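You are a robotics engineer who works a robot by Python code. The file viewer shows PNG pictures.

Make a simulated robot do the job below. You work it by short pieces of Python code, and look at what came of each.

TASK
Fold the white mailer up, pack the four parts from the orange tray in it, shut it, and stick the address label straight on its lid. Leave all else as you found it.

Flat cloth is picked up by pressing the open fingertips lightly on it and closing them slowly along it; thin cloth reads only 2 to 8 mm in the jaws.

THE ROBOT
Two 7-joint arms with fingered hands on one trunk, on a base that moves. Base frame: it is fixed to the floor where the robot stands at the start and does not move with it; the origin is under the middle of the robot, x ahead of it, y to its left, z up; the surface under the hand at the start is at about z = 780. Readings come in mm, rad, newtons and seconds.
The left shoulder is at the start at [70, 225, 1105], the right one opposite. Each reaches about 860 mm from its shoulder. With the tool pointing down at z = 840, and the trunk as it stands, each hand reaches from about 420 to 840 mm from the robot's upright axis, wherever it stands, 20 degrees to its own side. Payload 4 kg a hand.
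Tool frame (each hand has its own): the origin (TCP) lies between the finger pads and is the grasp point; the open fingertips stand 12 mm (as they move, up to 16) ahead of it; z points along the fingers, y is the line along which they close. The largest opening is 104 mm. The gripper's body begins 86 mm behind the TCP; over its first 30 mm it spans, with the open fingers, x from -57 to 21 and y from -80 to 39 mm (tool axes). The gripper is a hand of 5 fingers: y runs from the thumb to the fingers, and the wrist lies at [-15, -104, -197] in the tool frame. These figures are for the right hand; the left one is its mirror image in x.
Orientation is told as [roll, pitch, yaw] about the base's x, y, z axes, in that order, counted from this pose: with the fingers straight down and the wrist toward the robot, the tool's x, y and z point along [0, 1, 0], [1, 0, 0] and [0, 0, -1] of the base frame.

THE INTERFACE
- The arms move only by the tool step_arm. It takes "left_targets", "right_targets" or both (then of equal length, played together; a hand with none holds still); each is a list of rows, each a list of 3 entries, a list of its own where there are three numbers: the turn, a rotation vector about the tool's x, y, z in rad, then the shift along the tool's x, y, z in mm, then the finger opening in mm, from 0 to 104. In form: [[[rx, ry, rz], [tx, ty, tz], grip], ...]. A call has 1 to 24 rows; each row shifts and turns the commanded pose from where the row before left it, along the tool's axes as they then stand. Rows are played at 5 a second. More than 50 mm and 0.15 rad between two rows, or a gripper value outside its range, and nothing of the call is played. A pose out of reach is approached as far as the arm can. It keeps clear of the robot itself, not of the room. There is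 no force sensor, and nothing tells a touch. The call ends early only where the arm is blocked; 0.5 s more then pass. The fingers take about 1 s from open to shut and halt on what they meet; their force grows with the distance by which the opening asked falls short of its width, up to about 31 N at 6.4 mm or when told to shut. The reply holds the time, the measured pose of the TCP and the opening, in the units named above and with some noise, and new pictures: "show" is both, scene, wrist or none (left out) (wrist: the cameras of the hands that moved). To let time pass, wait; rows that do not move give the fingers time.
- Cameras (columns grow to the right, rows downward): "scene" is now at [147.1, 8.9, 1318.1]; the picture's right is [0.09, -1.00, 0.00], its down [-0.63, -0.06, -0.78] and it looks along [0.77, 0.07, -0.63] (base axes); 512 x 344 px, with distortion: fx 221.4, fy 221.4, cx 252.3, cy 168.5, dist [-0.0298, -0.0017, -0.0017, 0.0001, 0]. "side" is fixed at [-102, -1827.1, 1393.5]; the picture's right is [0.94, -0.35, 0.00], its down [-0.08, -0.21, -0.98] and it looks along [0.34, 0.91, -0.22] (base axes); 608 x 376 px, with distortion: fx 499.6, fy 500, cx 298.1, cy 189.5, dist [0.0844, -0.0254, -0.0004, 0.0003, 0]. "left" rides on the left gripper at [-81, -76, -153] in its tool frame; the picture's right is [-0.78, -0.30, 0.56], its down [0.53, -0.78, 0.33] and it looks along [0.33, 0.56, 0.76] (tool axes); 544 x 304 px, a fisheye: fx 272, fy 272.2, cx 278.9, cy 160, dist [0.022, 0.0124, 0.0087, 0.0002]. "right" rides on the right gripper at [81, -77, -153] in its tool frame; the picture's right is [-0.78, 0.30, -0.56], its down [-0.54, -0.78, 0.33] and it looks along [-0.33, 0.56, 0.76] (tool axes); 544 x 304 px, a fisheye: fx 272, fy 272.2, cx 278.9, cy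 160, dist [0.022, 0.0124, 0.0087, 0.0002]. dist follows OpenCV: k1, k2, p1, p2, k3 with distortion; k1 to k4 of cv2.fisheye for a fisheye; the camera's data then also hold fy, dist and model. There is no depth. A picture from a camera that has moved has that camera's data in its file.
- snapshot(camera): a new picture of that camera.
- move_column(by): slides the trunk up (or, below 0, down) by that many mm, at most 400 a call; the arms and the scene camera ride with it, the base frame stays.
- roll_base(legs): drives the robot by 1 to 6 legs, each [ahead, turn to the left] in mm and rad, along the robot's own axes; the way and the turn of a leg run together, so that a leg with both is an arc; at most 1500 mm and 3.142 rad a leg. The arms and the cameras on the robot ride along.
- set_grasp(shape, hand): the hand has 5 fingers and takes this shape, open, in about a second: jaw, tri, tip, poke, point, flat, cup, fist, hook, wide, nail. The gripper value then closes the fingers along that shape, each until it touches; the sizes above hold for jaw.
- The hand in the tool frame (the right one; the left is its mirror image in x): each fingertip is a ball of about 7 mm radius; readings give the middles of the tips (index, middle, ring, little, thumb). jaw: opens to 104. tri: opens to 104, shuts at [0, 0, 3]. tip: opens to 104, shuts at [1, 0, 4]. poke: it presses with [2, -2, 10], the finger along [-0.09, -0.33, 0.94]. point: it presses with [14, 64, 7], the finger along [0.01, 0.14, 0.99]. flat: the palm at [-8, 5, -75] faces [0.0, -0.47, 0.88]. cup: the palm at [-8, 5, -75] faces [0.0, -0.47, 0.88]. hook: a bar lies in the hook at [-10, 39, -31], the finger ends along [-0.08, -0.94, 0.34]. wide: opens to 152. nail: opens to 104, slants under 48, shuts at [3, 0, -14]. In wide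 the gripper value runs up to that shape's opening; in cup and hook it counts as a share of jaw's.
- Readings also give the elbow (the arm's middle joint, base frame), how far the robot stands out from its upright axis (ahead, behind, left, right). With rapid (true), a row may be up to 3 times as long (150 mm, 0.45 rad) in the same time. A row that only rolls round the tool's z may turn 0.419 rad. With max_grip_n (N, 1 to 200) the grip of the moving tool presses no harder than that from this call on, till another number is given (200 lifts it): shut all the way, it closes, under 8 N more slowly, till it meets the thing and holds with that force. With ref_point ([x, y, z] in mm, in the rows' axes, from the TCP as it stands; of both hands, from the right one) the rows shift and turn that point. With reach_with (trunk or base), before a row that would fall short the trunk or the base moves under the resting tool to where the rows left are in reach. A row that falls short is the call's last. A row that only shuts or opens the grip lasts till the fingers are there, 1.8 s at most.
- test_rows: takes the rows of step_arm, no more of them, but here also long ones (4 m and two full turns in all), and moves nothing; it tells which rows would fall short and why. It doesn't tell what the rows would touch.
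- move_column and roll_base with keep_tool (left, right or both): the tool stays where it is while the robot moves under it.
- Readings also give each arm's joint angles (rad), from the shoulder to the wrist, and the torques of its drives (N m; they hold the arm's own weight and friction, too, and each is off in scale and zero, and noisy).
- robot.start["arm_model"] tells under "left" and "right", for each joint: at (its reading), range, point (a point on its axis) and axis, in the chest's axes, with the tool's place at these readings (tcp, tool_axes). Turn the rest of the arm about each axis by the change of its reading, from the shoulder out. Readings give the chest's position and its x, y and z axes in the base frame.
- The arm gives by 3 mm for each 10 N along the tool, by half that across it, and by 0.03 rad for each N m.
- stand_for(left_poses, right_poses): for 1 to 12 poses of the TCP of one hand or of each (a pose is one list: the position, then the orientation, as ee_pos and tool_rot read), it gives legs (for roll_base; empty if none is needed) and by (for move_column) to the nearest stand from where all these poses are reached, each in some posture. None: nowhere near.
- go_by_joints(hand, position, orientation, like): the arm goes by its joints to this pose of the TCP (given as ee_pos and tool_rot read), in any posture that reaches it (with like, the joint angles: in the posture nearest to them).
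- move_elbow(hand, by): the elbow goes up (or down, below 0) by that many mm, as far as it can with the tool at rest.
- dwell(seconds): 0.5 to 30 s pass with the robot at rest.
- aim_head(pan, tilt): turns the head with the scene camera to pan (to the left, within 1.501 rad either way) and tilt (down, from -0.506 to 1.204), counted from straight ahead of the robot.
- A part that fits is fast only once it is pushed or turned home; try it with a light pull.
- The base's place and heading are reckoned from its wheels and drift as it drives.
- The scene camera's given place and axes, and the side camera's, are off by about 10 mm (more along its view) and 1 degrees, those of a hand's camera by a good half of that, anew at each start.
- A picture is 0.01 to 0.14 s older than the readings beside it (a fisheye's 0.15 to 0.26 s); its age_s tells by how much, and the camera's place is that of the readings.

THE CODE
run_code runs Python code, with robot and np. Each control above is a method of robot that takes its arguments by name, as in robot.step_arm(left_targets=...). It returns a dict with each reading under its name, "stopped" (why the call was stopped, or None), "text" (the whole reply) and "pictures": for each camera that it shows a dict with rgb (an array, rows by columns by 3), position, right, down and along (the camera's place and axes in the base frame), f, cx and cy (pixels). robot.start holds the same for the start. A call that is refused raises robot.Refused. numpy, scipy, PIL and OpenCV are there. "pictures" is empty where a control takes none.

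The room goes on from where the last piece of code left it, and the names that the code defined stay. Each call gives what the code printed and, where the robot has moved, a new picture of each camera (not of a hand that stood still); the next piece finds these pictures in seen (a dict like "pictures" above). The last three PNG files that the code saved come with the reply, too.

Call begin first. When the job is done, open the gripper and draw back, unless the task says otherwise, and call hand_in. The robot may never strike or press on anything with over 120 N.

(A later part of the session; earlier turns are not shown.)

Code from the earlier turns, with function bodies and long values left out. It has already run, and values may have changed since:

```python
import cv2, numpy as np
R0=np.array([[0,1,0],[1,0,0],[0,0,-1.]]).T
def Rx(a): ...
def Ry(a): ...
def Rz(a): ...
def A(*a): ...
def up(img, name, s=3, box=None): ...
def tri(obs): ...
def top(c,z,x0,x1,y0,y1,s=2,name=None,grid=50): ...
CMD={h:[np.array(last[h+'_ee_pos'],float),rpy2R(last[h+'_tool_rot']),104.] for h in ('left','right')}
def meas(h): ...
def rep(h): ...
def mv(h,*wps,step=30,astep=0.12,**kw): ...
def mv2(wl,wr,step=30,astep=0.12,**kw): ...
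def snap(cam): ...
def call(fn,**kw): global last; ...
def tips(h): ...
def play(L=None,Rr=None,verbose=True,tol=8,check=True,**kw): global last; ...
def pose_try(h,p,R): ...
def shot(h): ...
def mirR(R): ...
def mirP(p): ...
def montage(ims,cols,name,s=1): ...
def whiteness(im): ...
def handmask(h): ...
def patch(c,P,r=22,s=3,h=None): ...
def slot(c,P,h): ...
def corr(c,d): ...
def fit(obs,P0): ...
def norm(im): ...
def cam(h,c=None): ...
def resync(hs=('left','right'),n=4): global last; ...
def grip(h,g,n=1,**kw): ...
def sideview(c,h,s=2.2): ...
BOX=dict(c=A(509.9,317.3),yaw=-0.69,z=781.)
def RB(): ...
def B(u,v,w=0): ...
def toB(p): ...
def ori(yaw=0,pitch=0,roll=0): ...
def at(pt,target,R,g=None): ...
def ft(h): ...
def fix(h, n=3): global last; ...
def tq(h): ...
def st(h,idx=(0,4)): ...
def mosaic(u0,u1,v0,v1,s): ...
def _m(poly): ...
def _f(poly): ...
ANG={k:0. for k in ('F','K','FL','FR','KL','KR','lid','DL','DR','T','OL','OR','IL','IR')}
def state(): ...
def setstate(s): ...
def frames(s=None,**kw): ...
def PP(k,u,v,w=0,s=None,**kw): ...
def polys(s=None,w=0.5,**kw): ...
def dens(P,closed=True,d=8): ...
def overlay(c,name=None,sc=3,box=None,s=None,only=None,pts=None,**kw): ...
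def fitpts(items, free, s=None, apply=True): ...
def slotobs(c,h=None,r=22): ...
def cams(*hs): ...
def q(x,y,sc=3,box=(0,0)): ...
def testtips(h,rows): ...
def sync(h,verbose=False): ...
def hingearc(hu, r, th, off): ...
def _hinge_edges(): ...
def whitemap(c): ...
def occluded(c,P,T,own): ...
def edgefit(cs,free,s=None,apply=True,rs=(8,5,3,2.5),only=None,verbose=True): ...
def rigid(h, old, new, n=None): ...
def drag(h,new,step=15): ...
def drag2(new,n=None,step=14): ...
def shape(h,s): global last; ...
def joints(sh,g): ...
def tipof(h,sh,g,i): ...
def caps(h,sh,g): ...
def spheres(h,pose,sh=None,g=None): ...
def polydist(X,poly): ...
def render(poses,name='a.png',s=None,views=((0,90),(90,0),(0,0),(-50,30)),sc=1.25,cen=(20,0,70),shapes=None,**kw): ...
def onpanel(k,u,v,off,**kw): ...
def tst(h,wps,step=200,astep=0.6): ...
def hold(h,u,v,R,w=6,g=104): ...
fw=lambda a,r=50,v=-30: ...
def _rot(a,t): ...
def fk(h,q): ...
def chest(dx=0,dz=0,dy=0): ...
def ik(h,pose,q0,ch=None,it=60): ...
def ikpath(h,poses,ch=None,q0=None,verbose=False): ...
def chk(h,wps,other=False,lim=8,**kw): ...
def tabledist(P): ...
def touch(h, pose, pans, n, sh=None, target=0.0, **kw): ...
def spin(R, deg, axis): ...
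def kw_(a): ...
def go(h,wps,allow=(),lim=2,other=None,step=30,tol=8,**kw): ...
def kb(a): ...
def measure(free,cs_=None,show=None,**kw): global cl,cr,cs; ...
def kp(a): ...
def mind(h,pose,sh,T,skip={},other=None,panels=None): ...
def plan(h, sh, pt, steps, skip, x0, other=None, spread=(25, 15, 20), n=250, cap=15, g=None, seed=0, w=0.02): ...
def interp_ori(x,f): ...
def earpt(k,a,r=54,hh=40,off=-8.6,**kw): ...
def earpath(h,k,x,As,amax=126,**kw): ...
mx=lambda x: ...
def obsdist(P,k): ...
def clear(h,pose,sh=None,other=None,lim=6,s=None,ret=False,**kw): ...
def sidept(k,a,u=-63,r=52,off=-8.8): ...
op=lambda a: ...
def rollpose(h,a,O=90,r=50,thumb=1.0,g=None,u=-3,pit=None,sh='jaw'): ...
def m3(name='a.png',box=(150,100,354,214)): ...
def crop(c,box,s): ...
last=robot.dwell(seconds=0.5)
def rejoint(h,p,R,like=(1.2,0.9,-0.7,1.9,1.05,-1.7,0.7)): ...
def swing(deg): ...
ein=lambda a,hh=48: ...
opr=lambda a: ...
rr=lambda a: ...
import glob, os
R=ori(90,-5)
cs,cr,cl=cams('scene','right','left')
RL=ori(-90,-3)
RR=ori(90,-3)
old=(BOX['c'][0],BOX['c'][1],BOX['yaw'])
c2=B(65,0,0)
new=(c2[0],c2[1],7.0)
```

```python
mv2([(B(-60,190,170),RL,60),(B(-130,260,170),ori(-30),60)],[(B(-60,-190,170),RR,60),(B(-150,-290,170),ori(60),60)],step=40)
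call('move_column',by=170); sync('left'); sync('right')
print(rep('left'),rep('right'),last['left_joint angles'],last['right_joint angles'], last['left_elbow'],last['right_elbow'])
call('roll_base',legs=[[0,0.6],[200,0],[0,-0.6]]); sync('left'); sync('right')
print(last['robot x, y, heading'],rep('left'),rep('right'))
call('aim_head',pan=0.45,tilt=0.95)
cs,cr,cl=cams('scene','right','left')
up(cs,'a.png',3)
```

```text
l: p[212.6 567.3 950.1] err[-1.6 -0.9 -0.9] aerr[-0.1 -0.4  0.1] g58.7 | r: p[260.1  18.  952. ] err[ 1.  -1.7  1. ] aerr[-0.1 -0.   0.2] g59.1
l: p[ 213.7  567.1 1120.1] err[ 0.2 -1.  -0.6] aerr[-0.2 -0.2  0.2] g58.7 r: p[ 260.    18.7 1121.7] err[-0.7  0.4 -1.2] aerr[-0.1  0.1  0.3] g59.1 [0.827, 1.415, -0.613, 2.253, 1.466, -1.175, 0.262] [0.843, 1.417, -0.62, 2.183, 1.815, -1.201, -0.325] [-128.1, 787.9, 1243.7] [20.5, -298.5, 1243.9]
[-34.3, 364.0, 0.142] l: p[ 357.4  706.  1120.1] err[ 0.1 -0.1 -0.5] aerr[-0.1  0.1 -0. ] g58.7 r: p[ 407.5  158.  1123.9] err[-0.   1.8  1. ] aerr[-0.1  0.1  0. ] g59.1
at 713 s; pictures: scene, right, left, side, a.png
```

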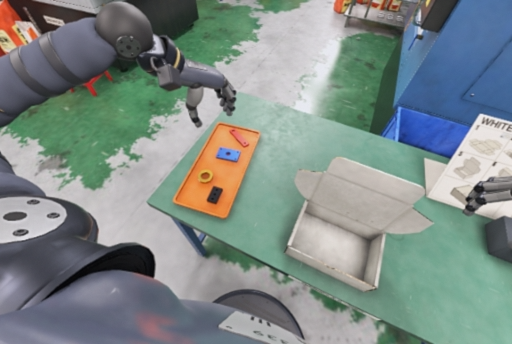

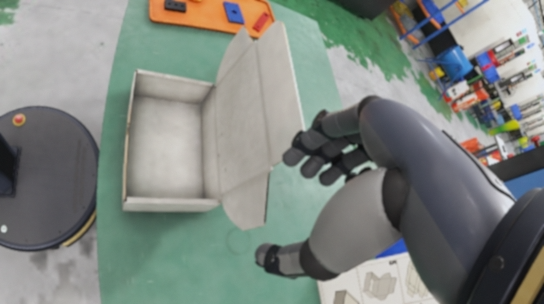

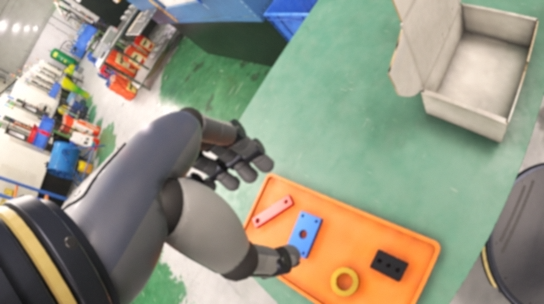

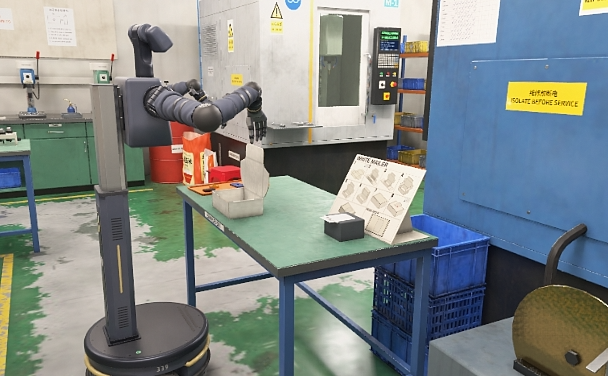

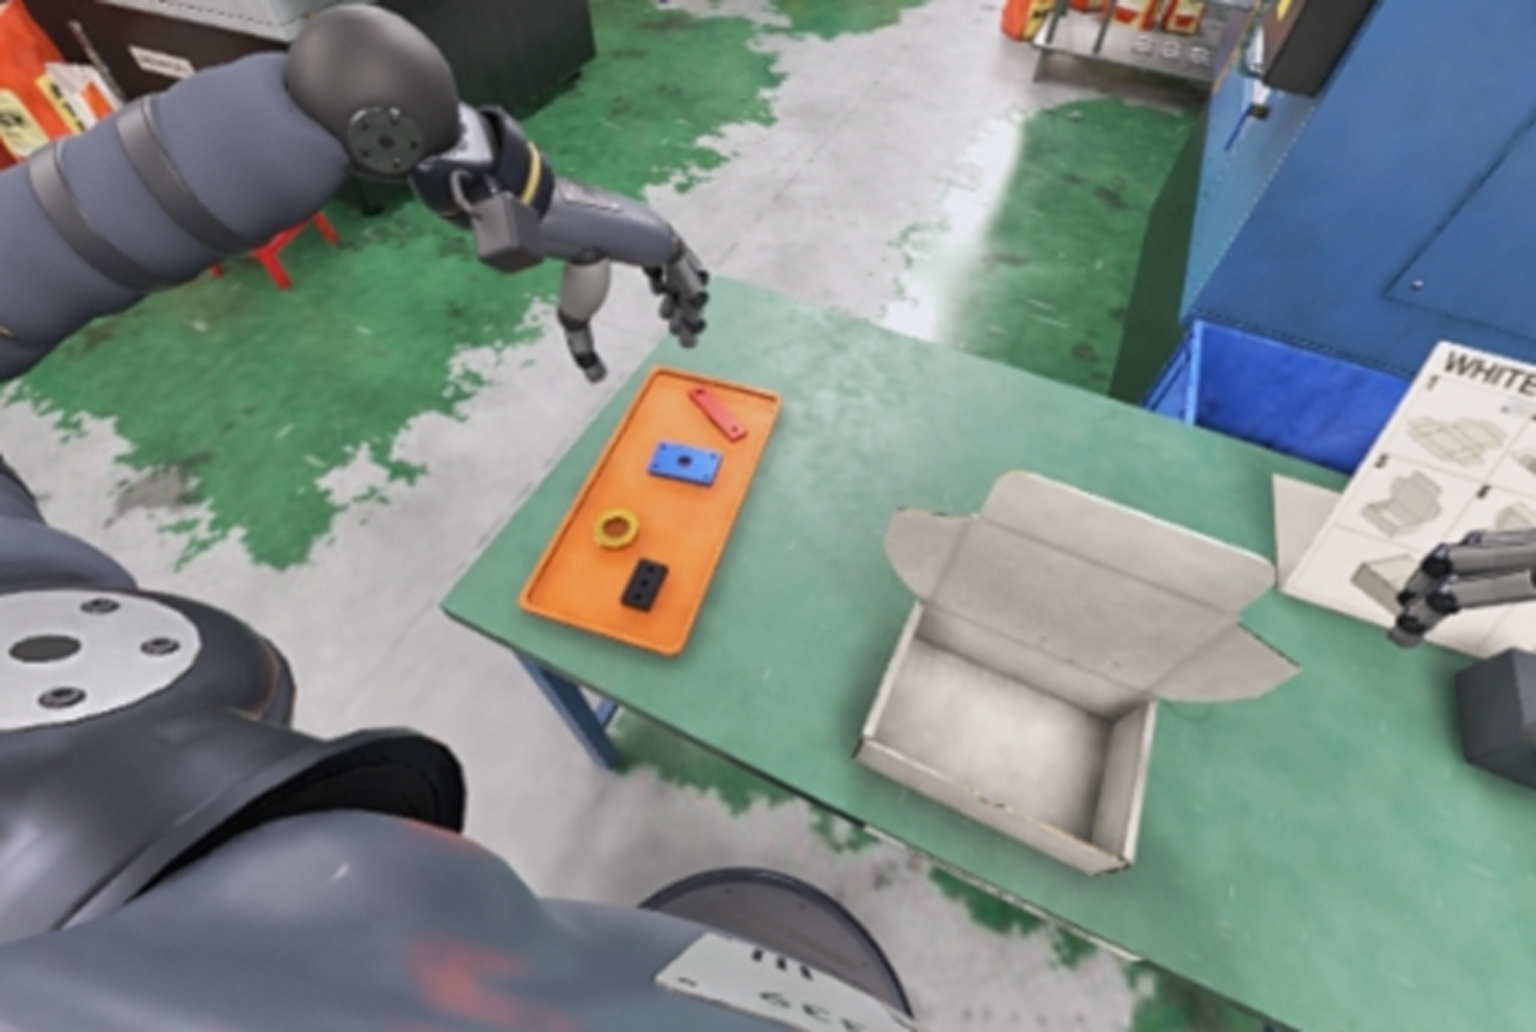

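```python
s_=edgefit([cl,cr],['x','y','yaw','lid'],anyc=True,rs=(10,6,4,2.5))
top(cl,790,200,700,620,1000,s=2,name='b.png')
mv('right',(CMD['right'][0]+A(-70,-70,0),ori(75)),step=40)
call('move_column',by=-110); sync('left'); sync('right')
mv('left',(A(390,850,960),ori(-15),70),step=40)
cA=cams('left')[0]
mv('left',(A(540,870,930),ori(-15),70),step=40)
cB=cams('left')[0]
montage([top(cA,790,230,680,660,960,s=2),top(cB,790,230,680,660,960,s=2)],2,'a.png')
montage([up(cA,'t.png',1.7),up(cB,'t.png',1.7)],2,'c.png'); os.remove('t.png')
print(last['left_joint angles'])
```

```text
x=374.5(0.3) y=327.5(0.3) yaw=7.0(0.1) lid=-3.4(0.1) n [135, 146] med 0.53
r: p[ 337.1   86.3 1120.7] err[-0.4  0.1 -2.2] aerr[-0.2  0.1  0.2] g59.0
l: p[389.  850.6 958.3] err[-1.   0.6 -1.7] aerr[-0.2 -0.1 -0.1] g69.6
l: p[538.5 870.6 928.3] err[-1.5  0.6 -1.7] aerr[-0.2  0.1 -0.2] g69.3
[0.967, 0.981, -0.721, 1.325, 1.255, -1.155, -0.136]
at 720 s; pictures: scene, right, left, side, b.png, a.png, c.png
```

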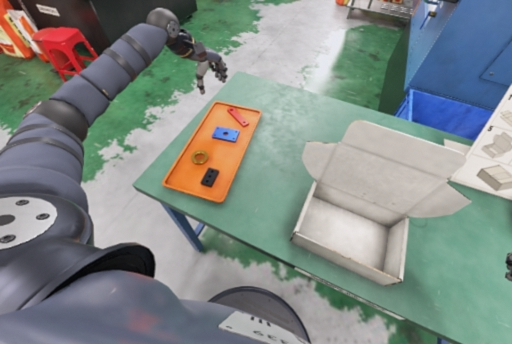

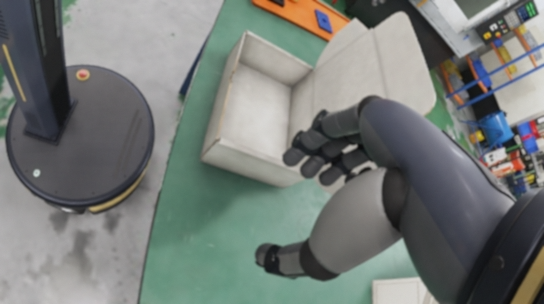

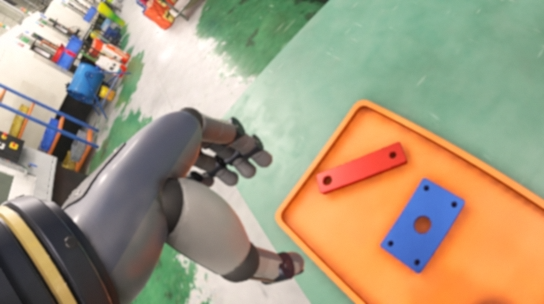

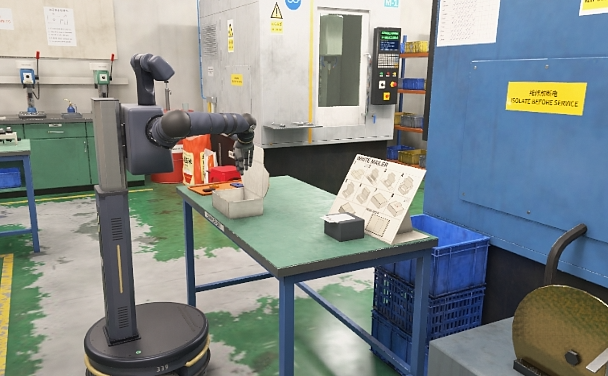

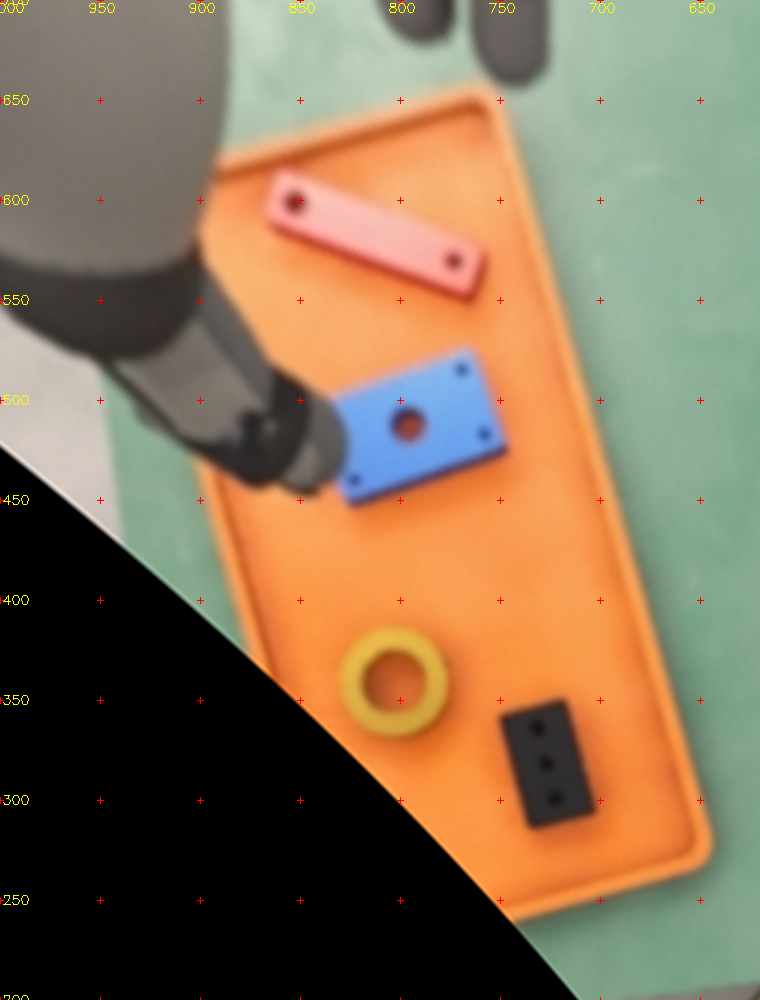

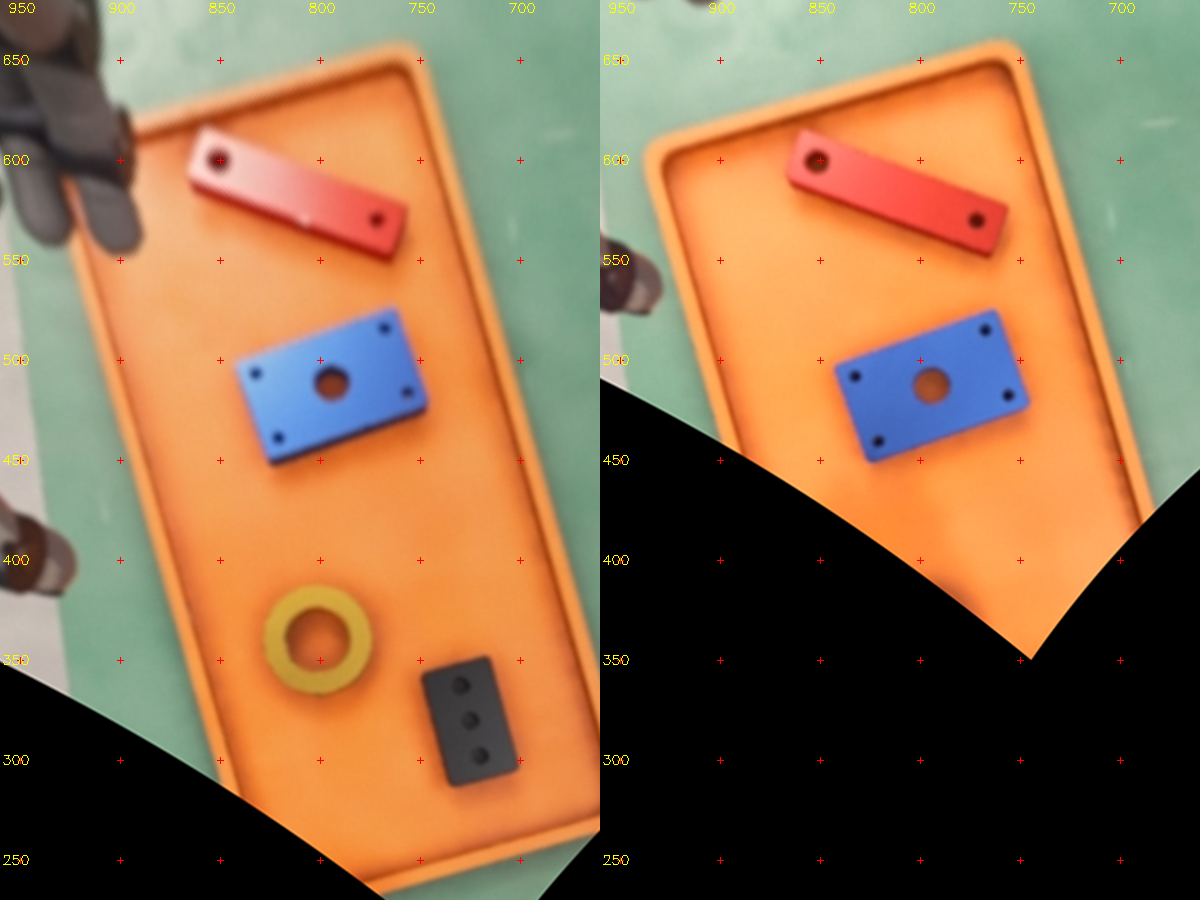

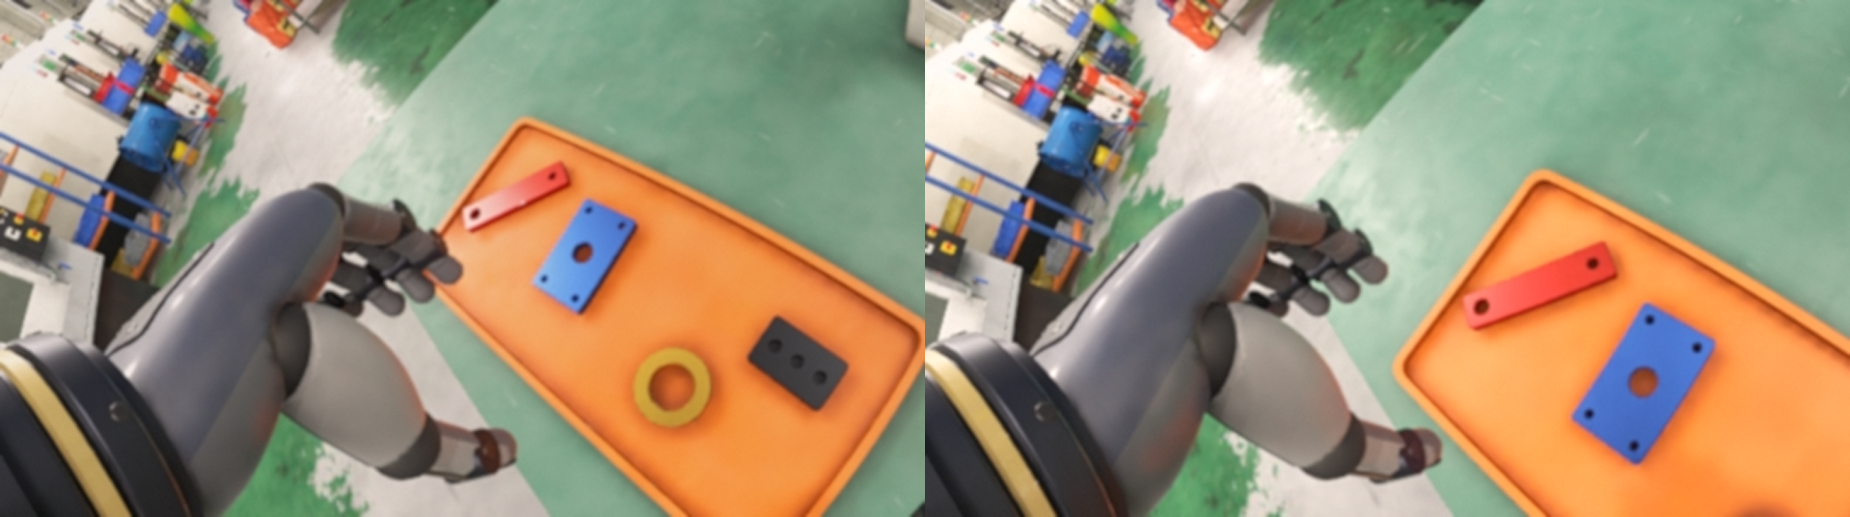

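```python
cC=cl
mv('left',(A(400,760,900),ori(-15),70),(A(330,690,850),ori(-10),70),step=40)
cD=cams('left')[0]
up(cD,'a.png',3.3)
montage([top(cD,790,260,640,680,900,s=3),top(cA,790,260,640,680,900,s=3)],2,'b.png')
print(cD['position'],cA['position'],cB['position'],last['left_joint angles'])
```

```text
l: p[331.1 691.5 852. ] err[1.1 1.5 2. ] aerr[ 0.   0.2 -0.1] g69.3
[ 243.247  610.714 1004.871] [ 294.466  776.184 1110.546] [ 442.872  796.274 1081.945] [0.408, 1.37, -0.803, 2.382, 0.653, -1.011, 0.937]
at 723 s; pictures: scene, left, side, a.png, b.png
```

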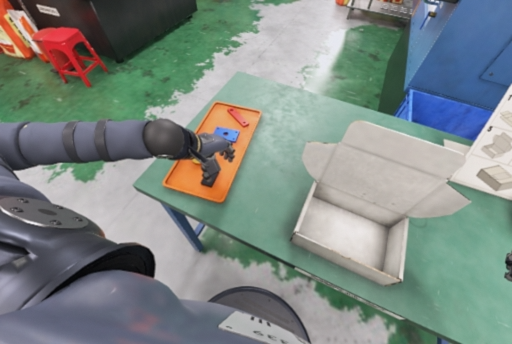

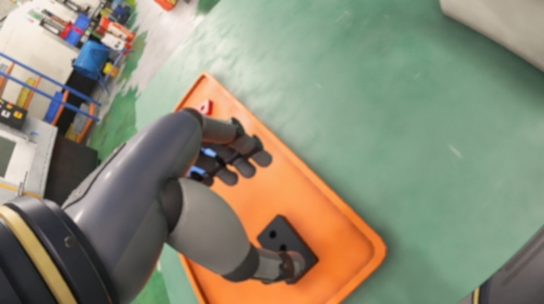

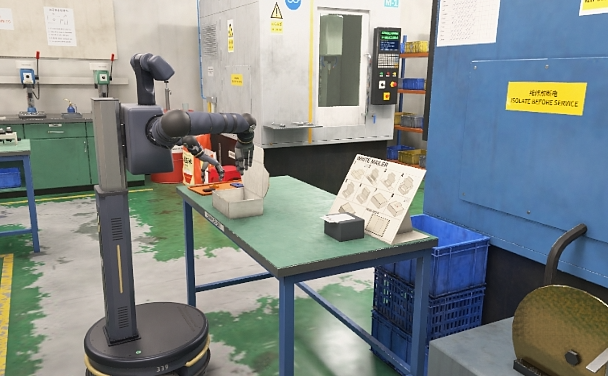

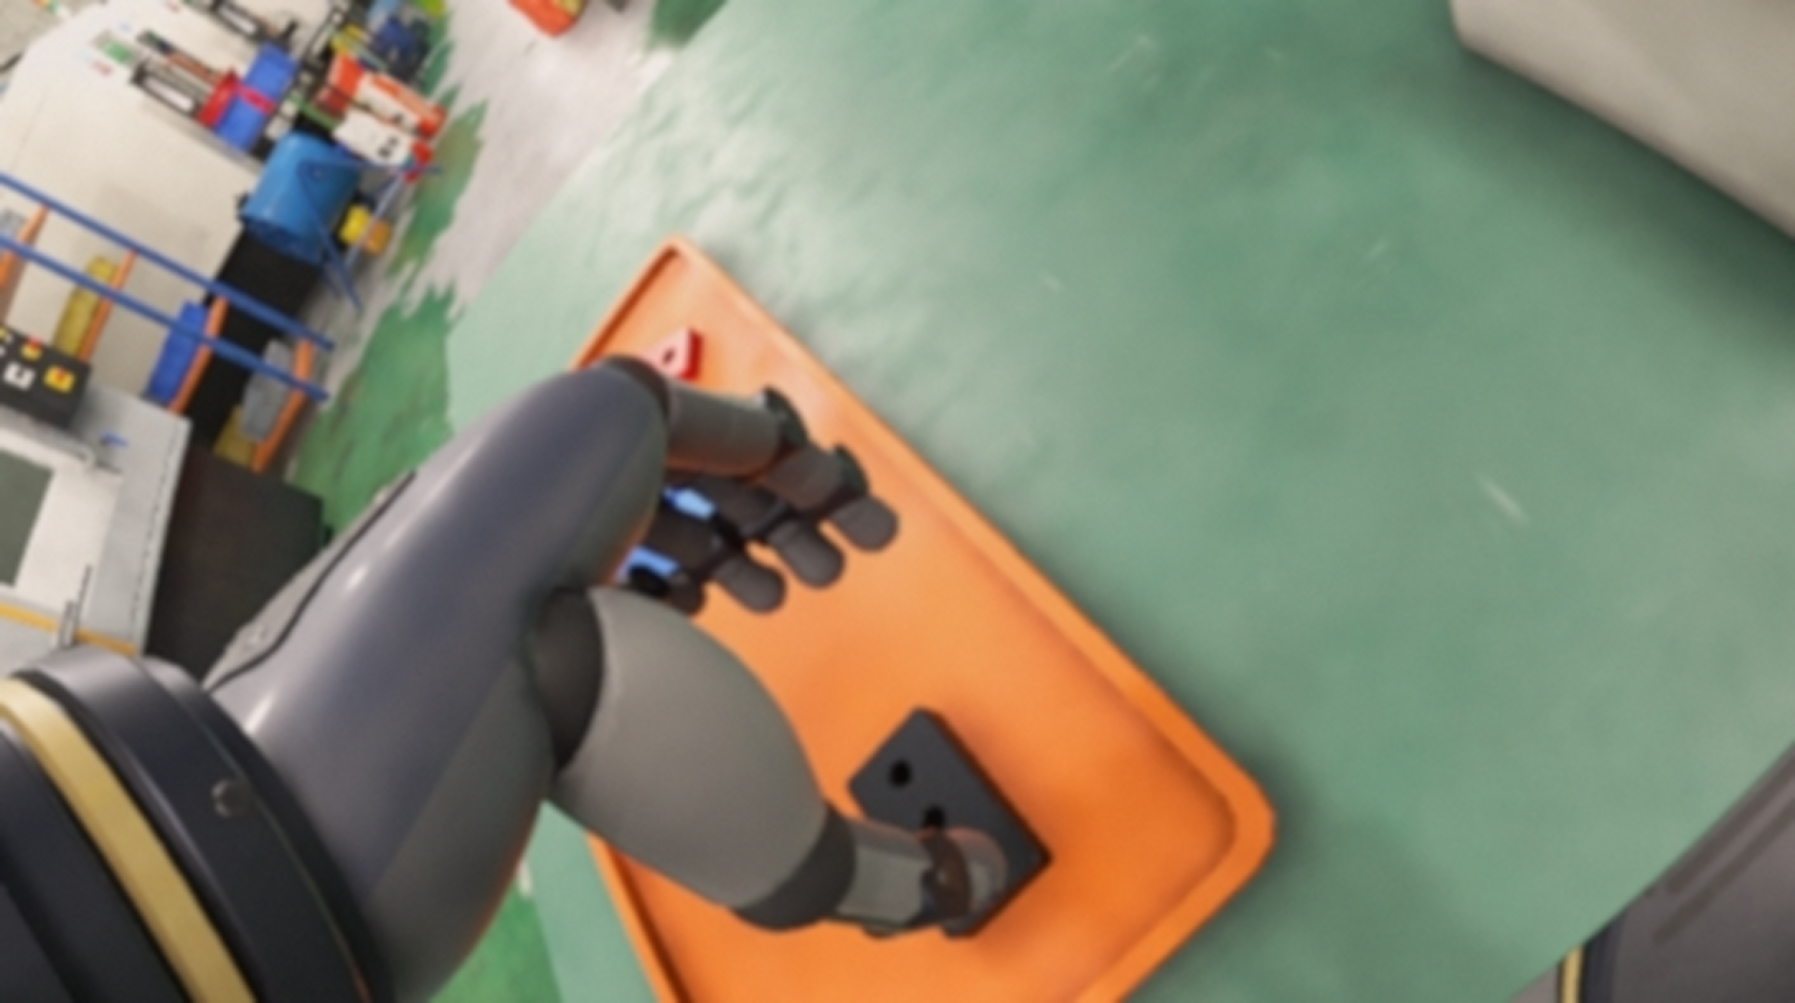

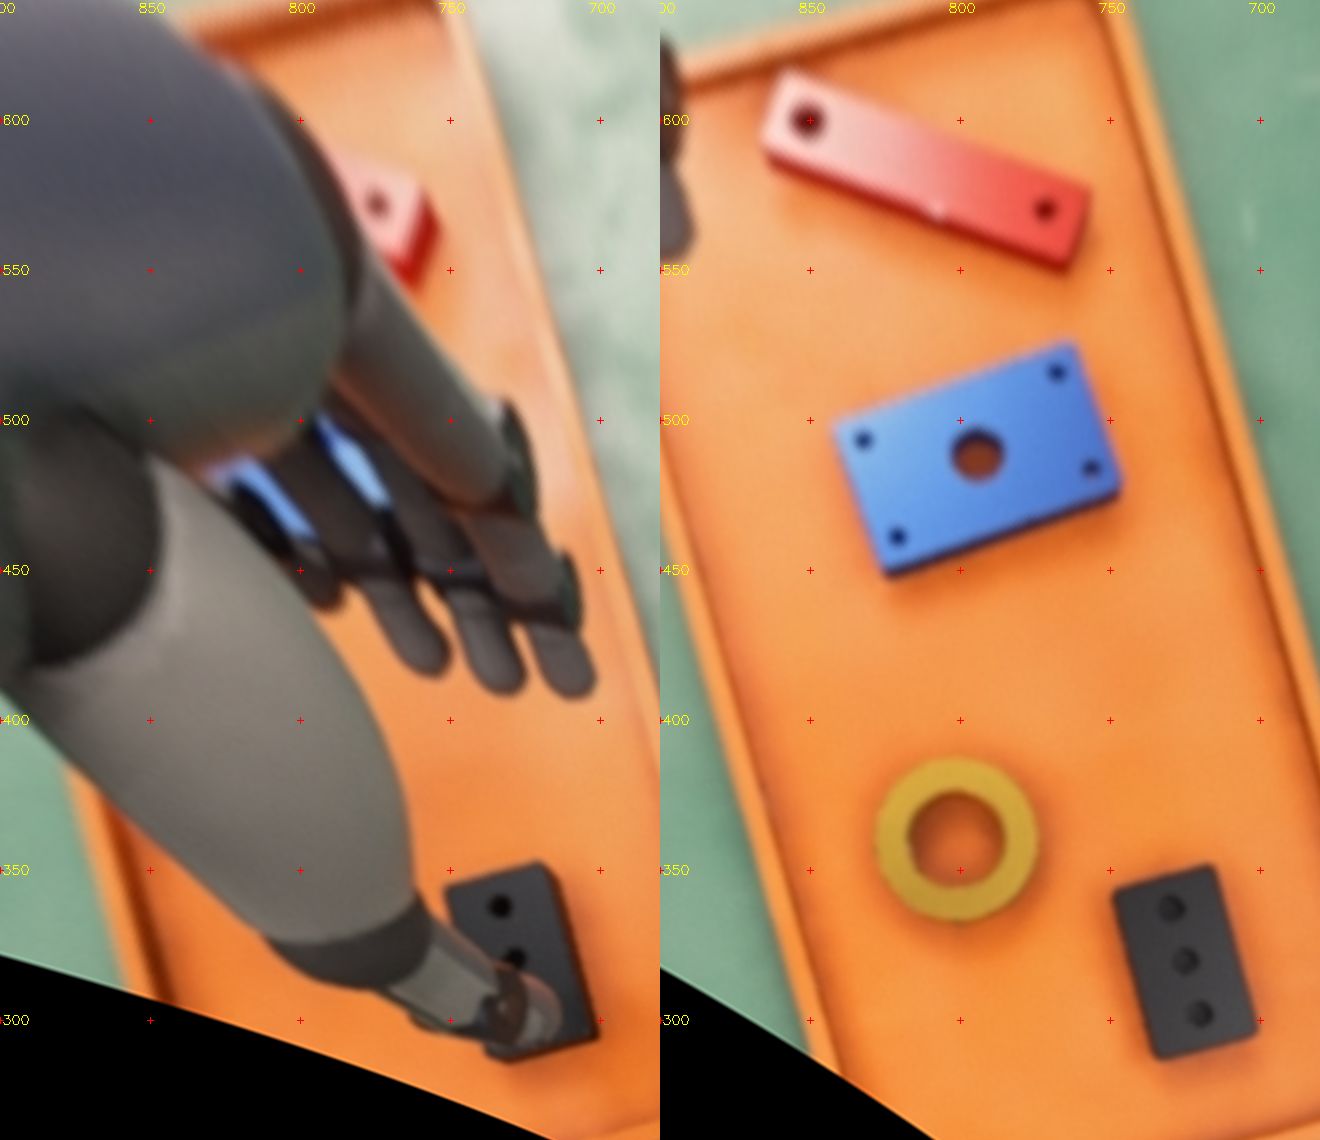

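```python
def wori(yaw,pitch=0,roll=0): return Rz(yaw)@Ry(pitch)@Rx(roll)@R0
PART={'bar':((583,811.3),-20.7,26),'plate':((487,794.2),19.3,52),'ring':((359.3,800.8),-5,53),'block':((319.6,725.8),-74.6,34)}
mv('left',(A(420,760,900),wori(-15),60),step=40)
shape('left','tri')
(px,py),yw,wd=PART['bar']
mv('left',(A(px,py,850),wori(yw),wd+16),step=40)
mv('left',(A(px,py,812),),step=12)
print(np.round(tips('left'),1),np.round(ft('left'),1),tq('left'))
c=cams('left')[0]
def tipview(c,z=792,P=None,name='a.png',r=70,s=5):
    P=meas('left')[0] if P is None else P
    im=top(c,z,P[0]-r,P[0]+r,P[1]-r,P[1]+r,s=s,grid=20)
    for t in tips('left')[[0,1,4]]: cv2.circle(im,(int((P[1]+r-t[1])*s),int((P[0]+r-t[0])*s)),int(7*s),(0,255,255),1)
    montage([im,cv2.resize(c['rgb'],None,fx=2,fy=2,interpolation=cv2.INTER_CUBIC)],2,name)
tipview(c)
```

```text
l: p[420.5 757.  901. ] err[ 0.5 -3.   1. ] aerr[-0.3  0.   0.1] g59.9
l: p[582.8 812.3 851.5] err[-0.2  1.   1.5] aerr[-0.1 -0.1  0. ] g43.5
l: p[582.3 811.3 813.9] err[-0.7  0.   1.9] aerr[-0.2 -0.1  0. ] g39.5
[[605.4 793.5 809.9]
 [611.6 809.8 810.6]
 [584.2 837.3 869. ]
 [587.9 848.1 876. ]
 [554.6 821.4 811.1]] [[ -8.5  27.9   4.1]
 [  8.9  27.9   3.4]
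 [ 24.9  -7.2 -55.2]
 [ 36.3  -7.6 -62.2]
 [ -0.3 -29.5   2.7]] [17.17  6.17  6.13  3.79  0.21  0.69  0.05]
at 729 s; pictures: scene, left, side
```

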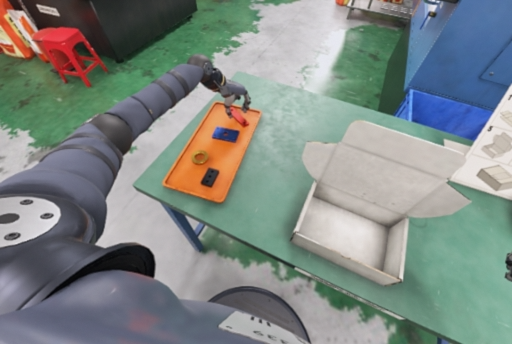

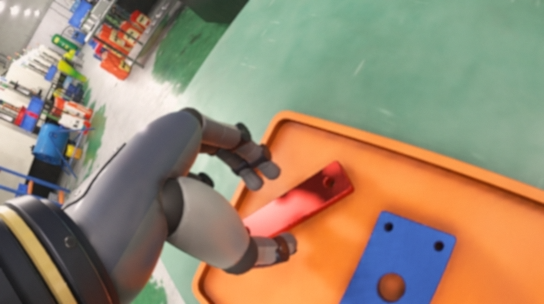

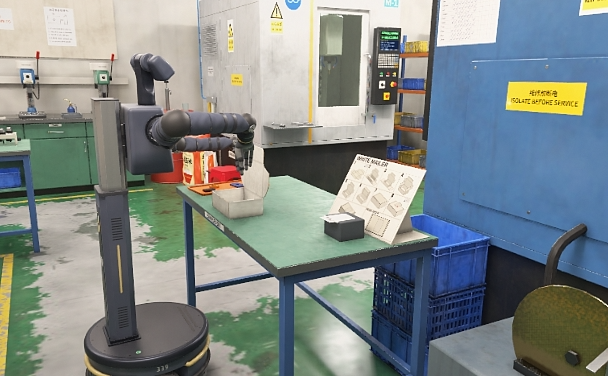

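```python
for z in (802,798,796,794,792.5):
    mv('left',(A(px,py,z),),step=6,verbose=False); print(z,rep('left'),np.round(tips('left')[[0,1,4],2],1),tq('left'))
c=cams('left')[0]; tipview(c,793,name='a1.png')
```

```text
802 l: p[582.5 811.6 801.7] err[-0.5  0.3 -0.3] aerr[-0.2 -0.1  0. ] g39.5 [797.7 798.4 798.9] [17.89  6.08  6.14  4.38  0.23  0.53  0.03]
798 l: p[581.6 812.2 798.4] err[-1.4  0.9  0.4] aerr[-0.1 -0.1  0. ] g39.5 [794.4 795.  795.6] [17.59  6.55  6.76  4.48  0.21  0.62  0.1 ]
796 l: p[581.7 810.6 796.1] err[-1.3 -0.7  0.1] aerr[-0.1 -0.1  0. ] g39.5 [792.1 792.7 793.3] [17.48  5.86  5.98  3.72  0.27  0.44  0.13]
794 l: p[581.7 810.5 796. ] err[-1.3 -0.8  2. ] aerr[-0.1 -0.2  0. ] g39.6 [792.  792.7 793.2] [16.09  5.16  5.35  2.95  0.21  0.48  0.03]
792.5 l: p[582.8 811.  796.3] err[-0.2 -0.3  3.8] aerr[-0.1 -0.4 -0. ] g42.3 [792.6 793.1 793.4] [13.73  5.54  4.59  2.88 -0.01  0.3  -0.05]
at 732 s; pictures: scene, left, side
```

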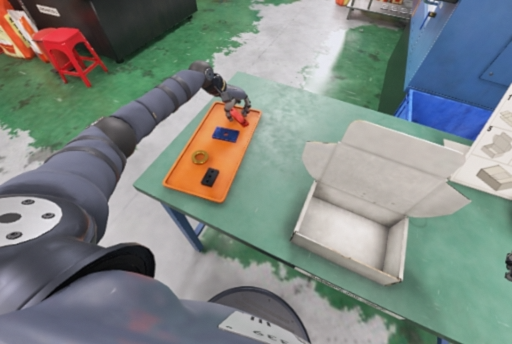

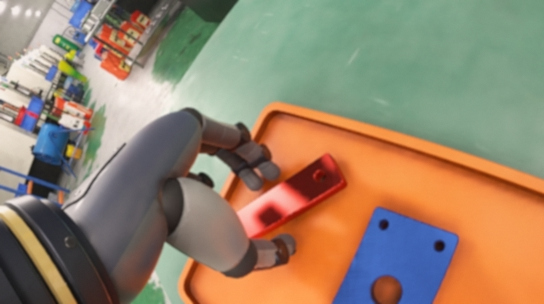

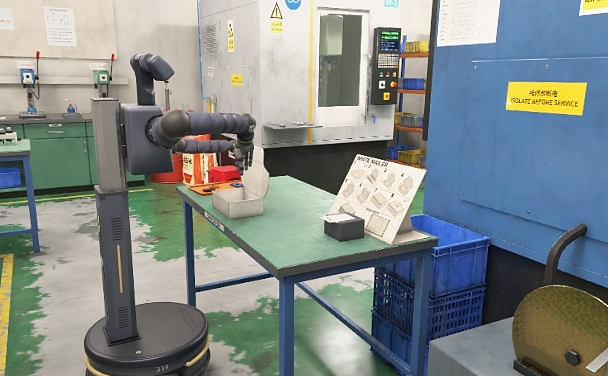

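```python
mv('left',(A(px,py,795),),verbose=False)
grip('left',0,1,max_grip_n=12); print(rep('left'),np.round(tips('left')[[0,1,4]],1))
mv('left',(A(px,py,820),),step=7); print(np.round(ft('left')[[0,1,4]],1),tq('left'))
c=cams('left')[0]; up(c,'a.png',2.5)
```

```text
l: p[581.8 811.9 797.4] err[-1.2  0.6  2.4] aerr[ 0.  -0.1 -0. ] g19.3 [[593.8 797.3 793. ]
 [600.1 815.  792.9]
 [563.1 819.7 794.3]]
l: p[582.8 811.3 820.8] err[-0.2  0.   0.8] aerr[-0.  -0.2 -0. ] g19.1
[[ -9.4  16.4   4.4]
 [  7.3  15.8   4.4]
 [  0.7 -20.3   3.1]] [18.3   5.53  6.78  3.66  0.32  0.54  0.08]
at 736 s; pictures: scene, left, side, a.png
```

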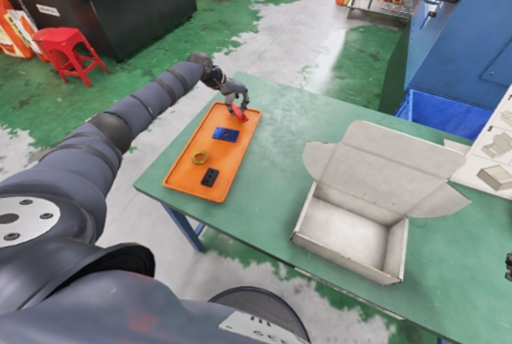

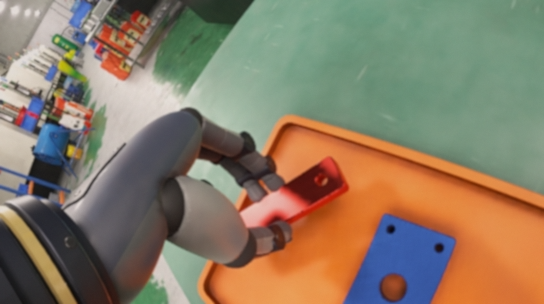

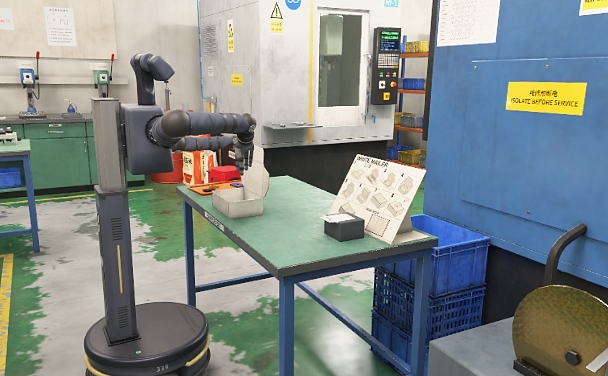

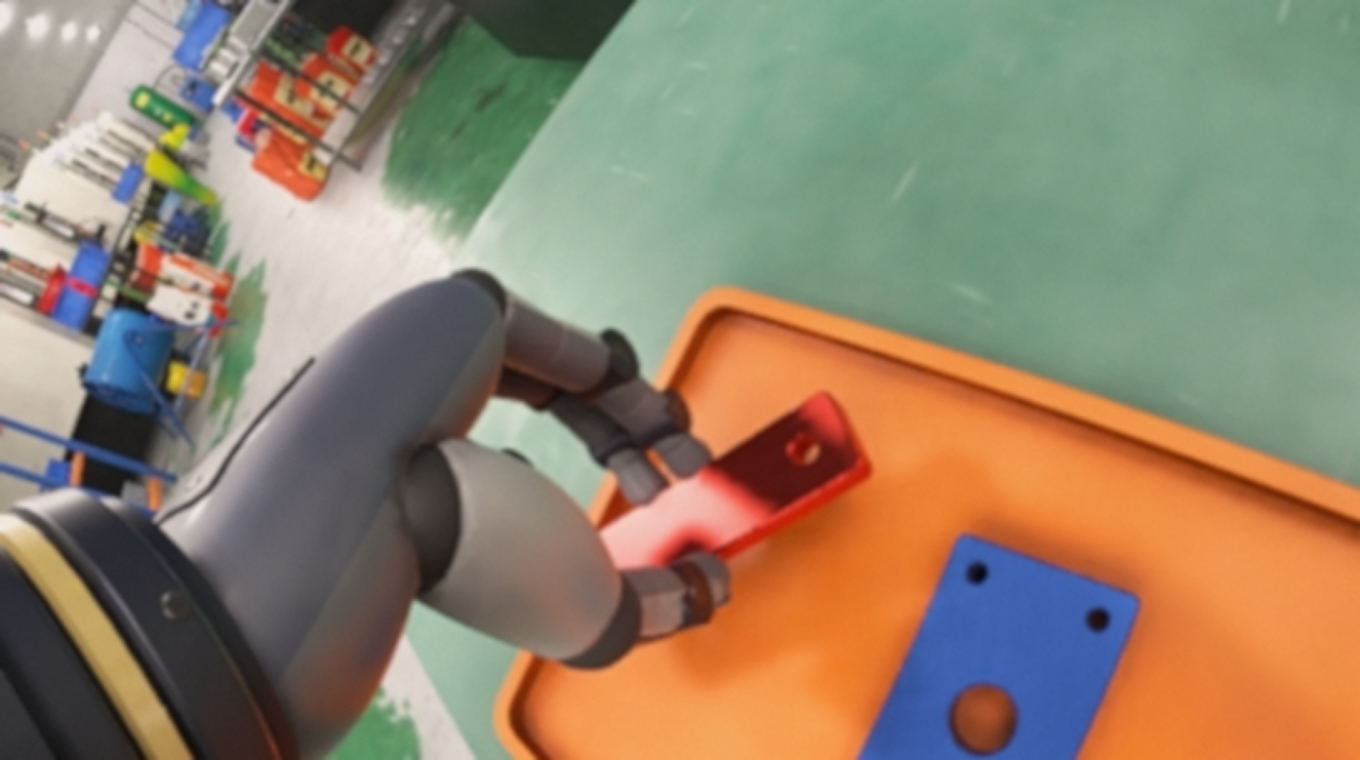

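```python
wps=[(A(px,py,880),),(A(370,640,900),ori(-60)),(B(-25,190,120),ori(-85)),(B(-4,-9,115),ori(-90))]
print(chk('left',wps,other=None)); print(tst('left',wps))
go('left',wps,step=30)
call('aim_head',pan=0.0,tilt=1.0)
measure(['x','y','yaw','lid'])
m3('a.png',box=(130,50,380,250)); print(last['left_joint angles'],ft('left')[[0,1,4]])
print(chk('left',[(B(-4,-9,14),)],other=None))
```

```text
tray:i3/8.8
every row is in reach
l: p[370.4 316.4 896.6] err[-1.3 -1.7  0.6] aerr[0.1 0.4 0.2] g18.3
x=374.3(0.2) y=327.4(0.5) yaw=6.8(0.1) lid=-3.3(0.3) n [35, 65, 103] med 0.6
[0.976, 0.229, -1.138, 1.861, 1.175, -1.323, -0.18] [[ -9.4  16.4   4.4]
 [  9.   15.    4.5]
 [  0.7 -20.3   3.1]]
base:i3/1.0/in table:i3/2.8
at 743 s; pictures: scene, left, side, a.png
```

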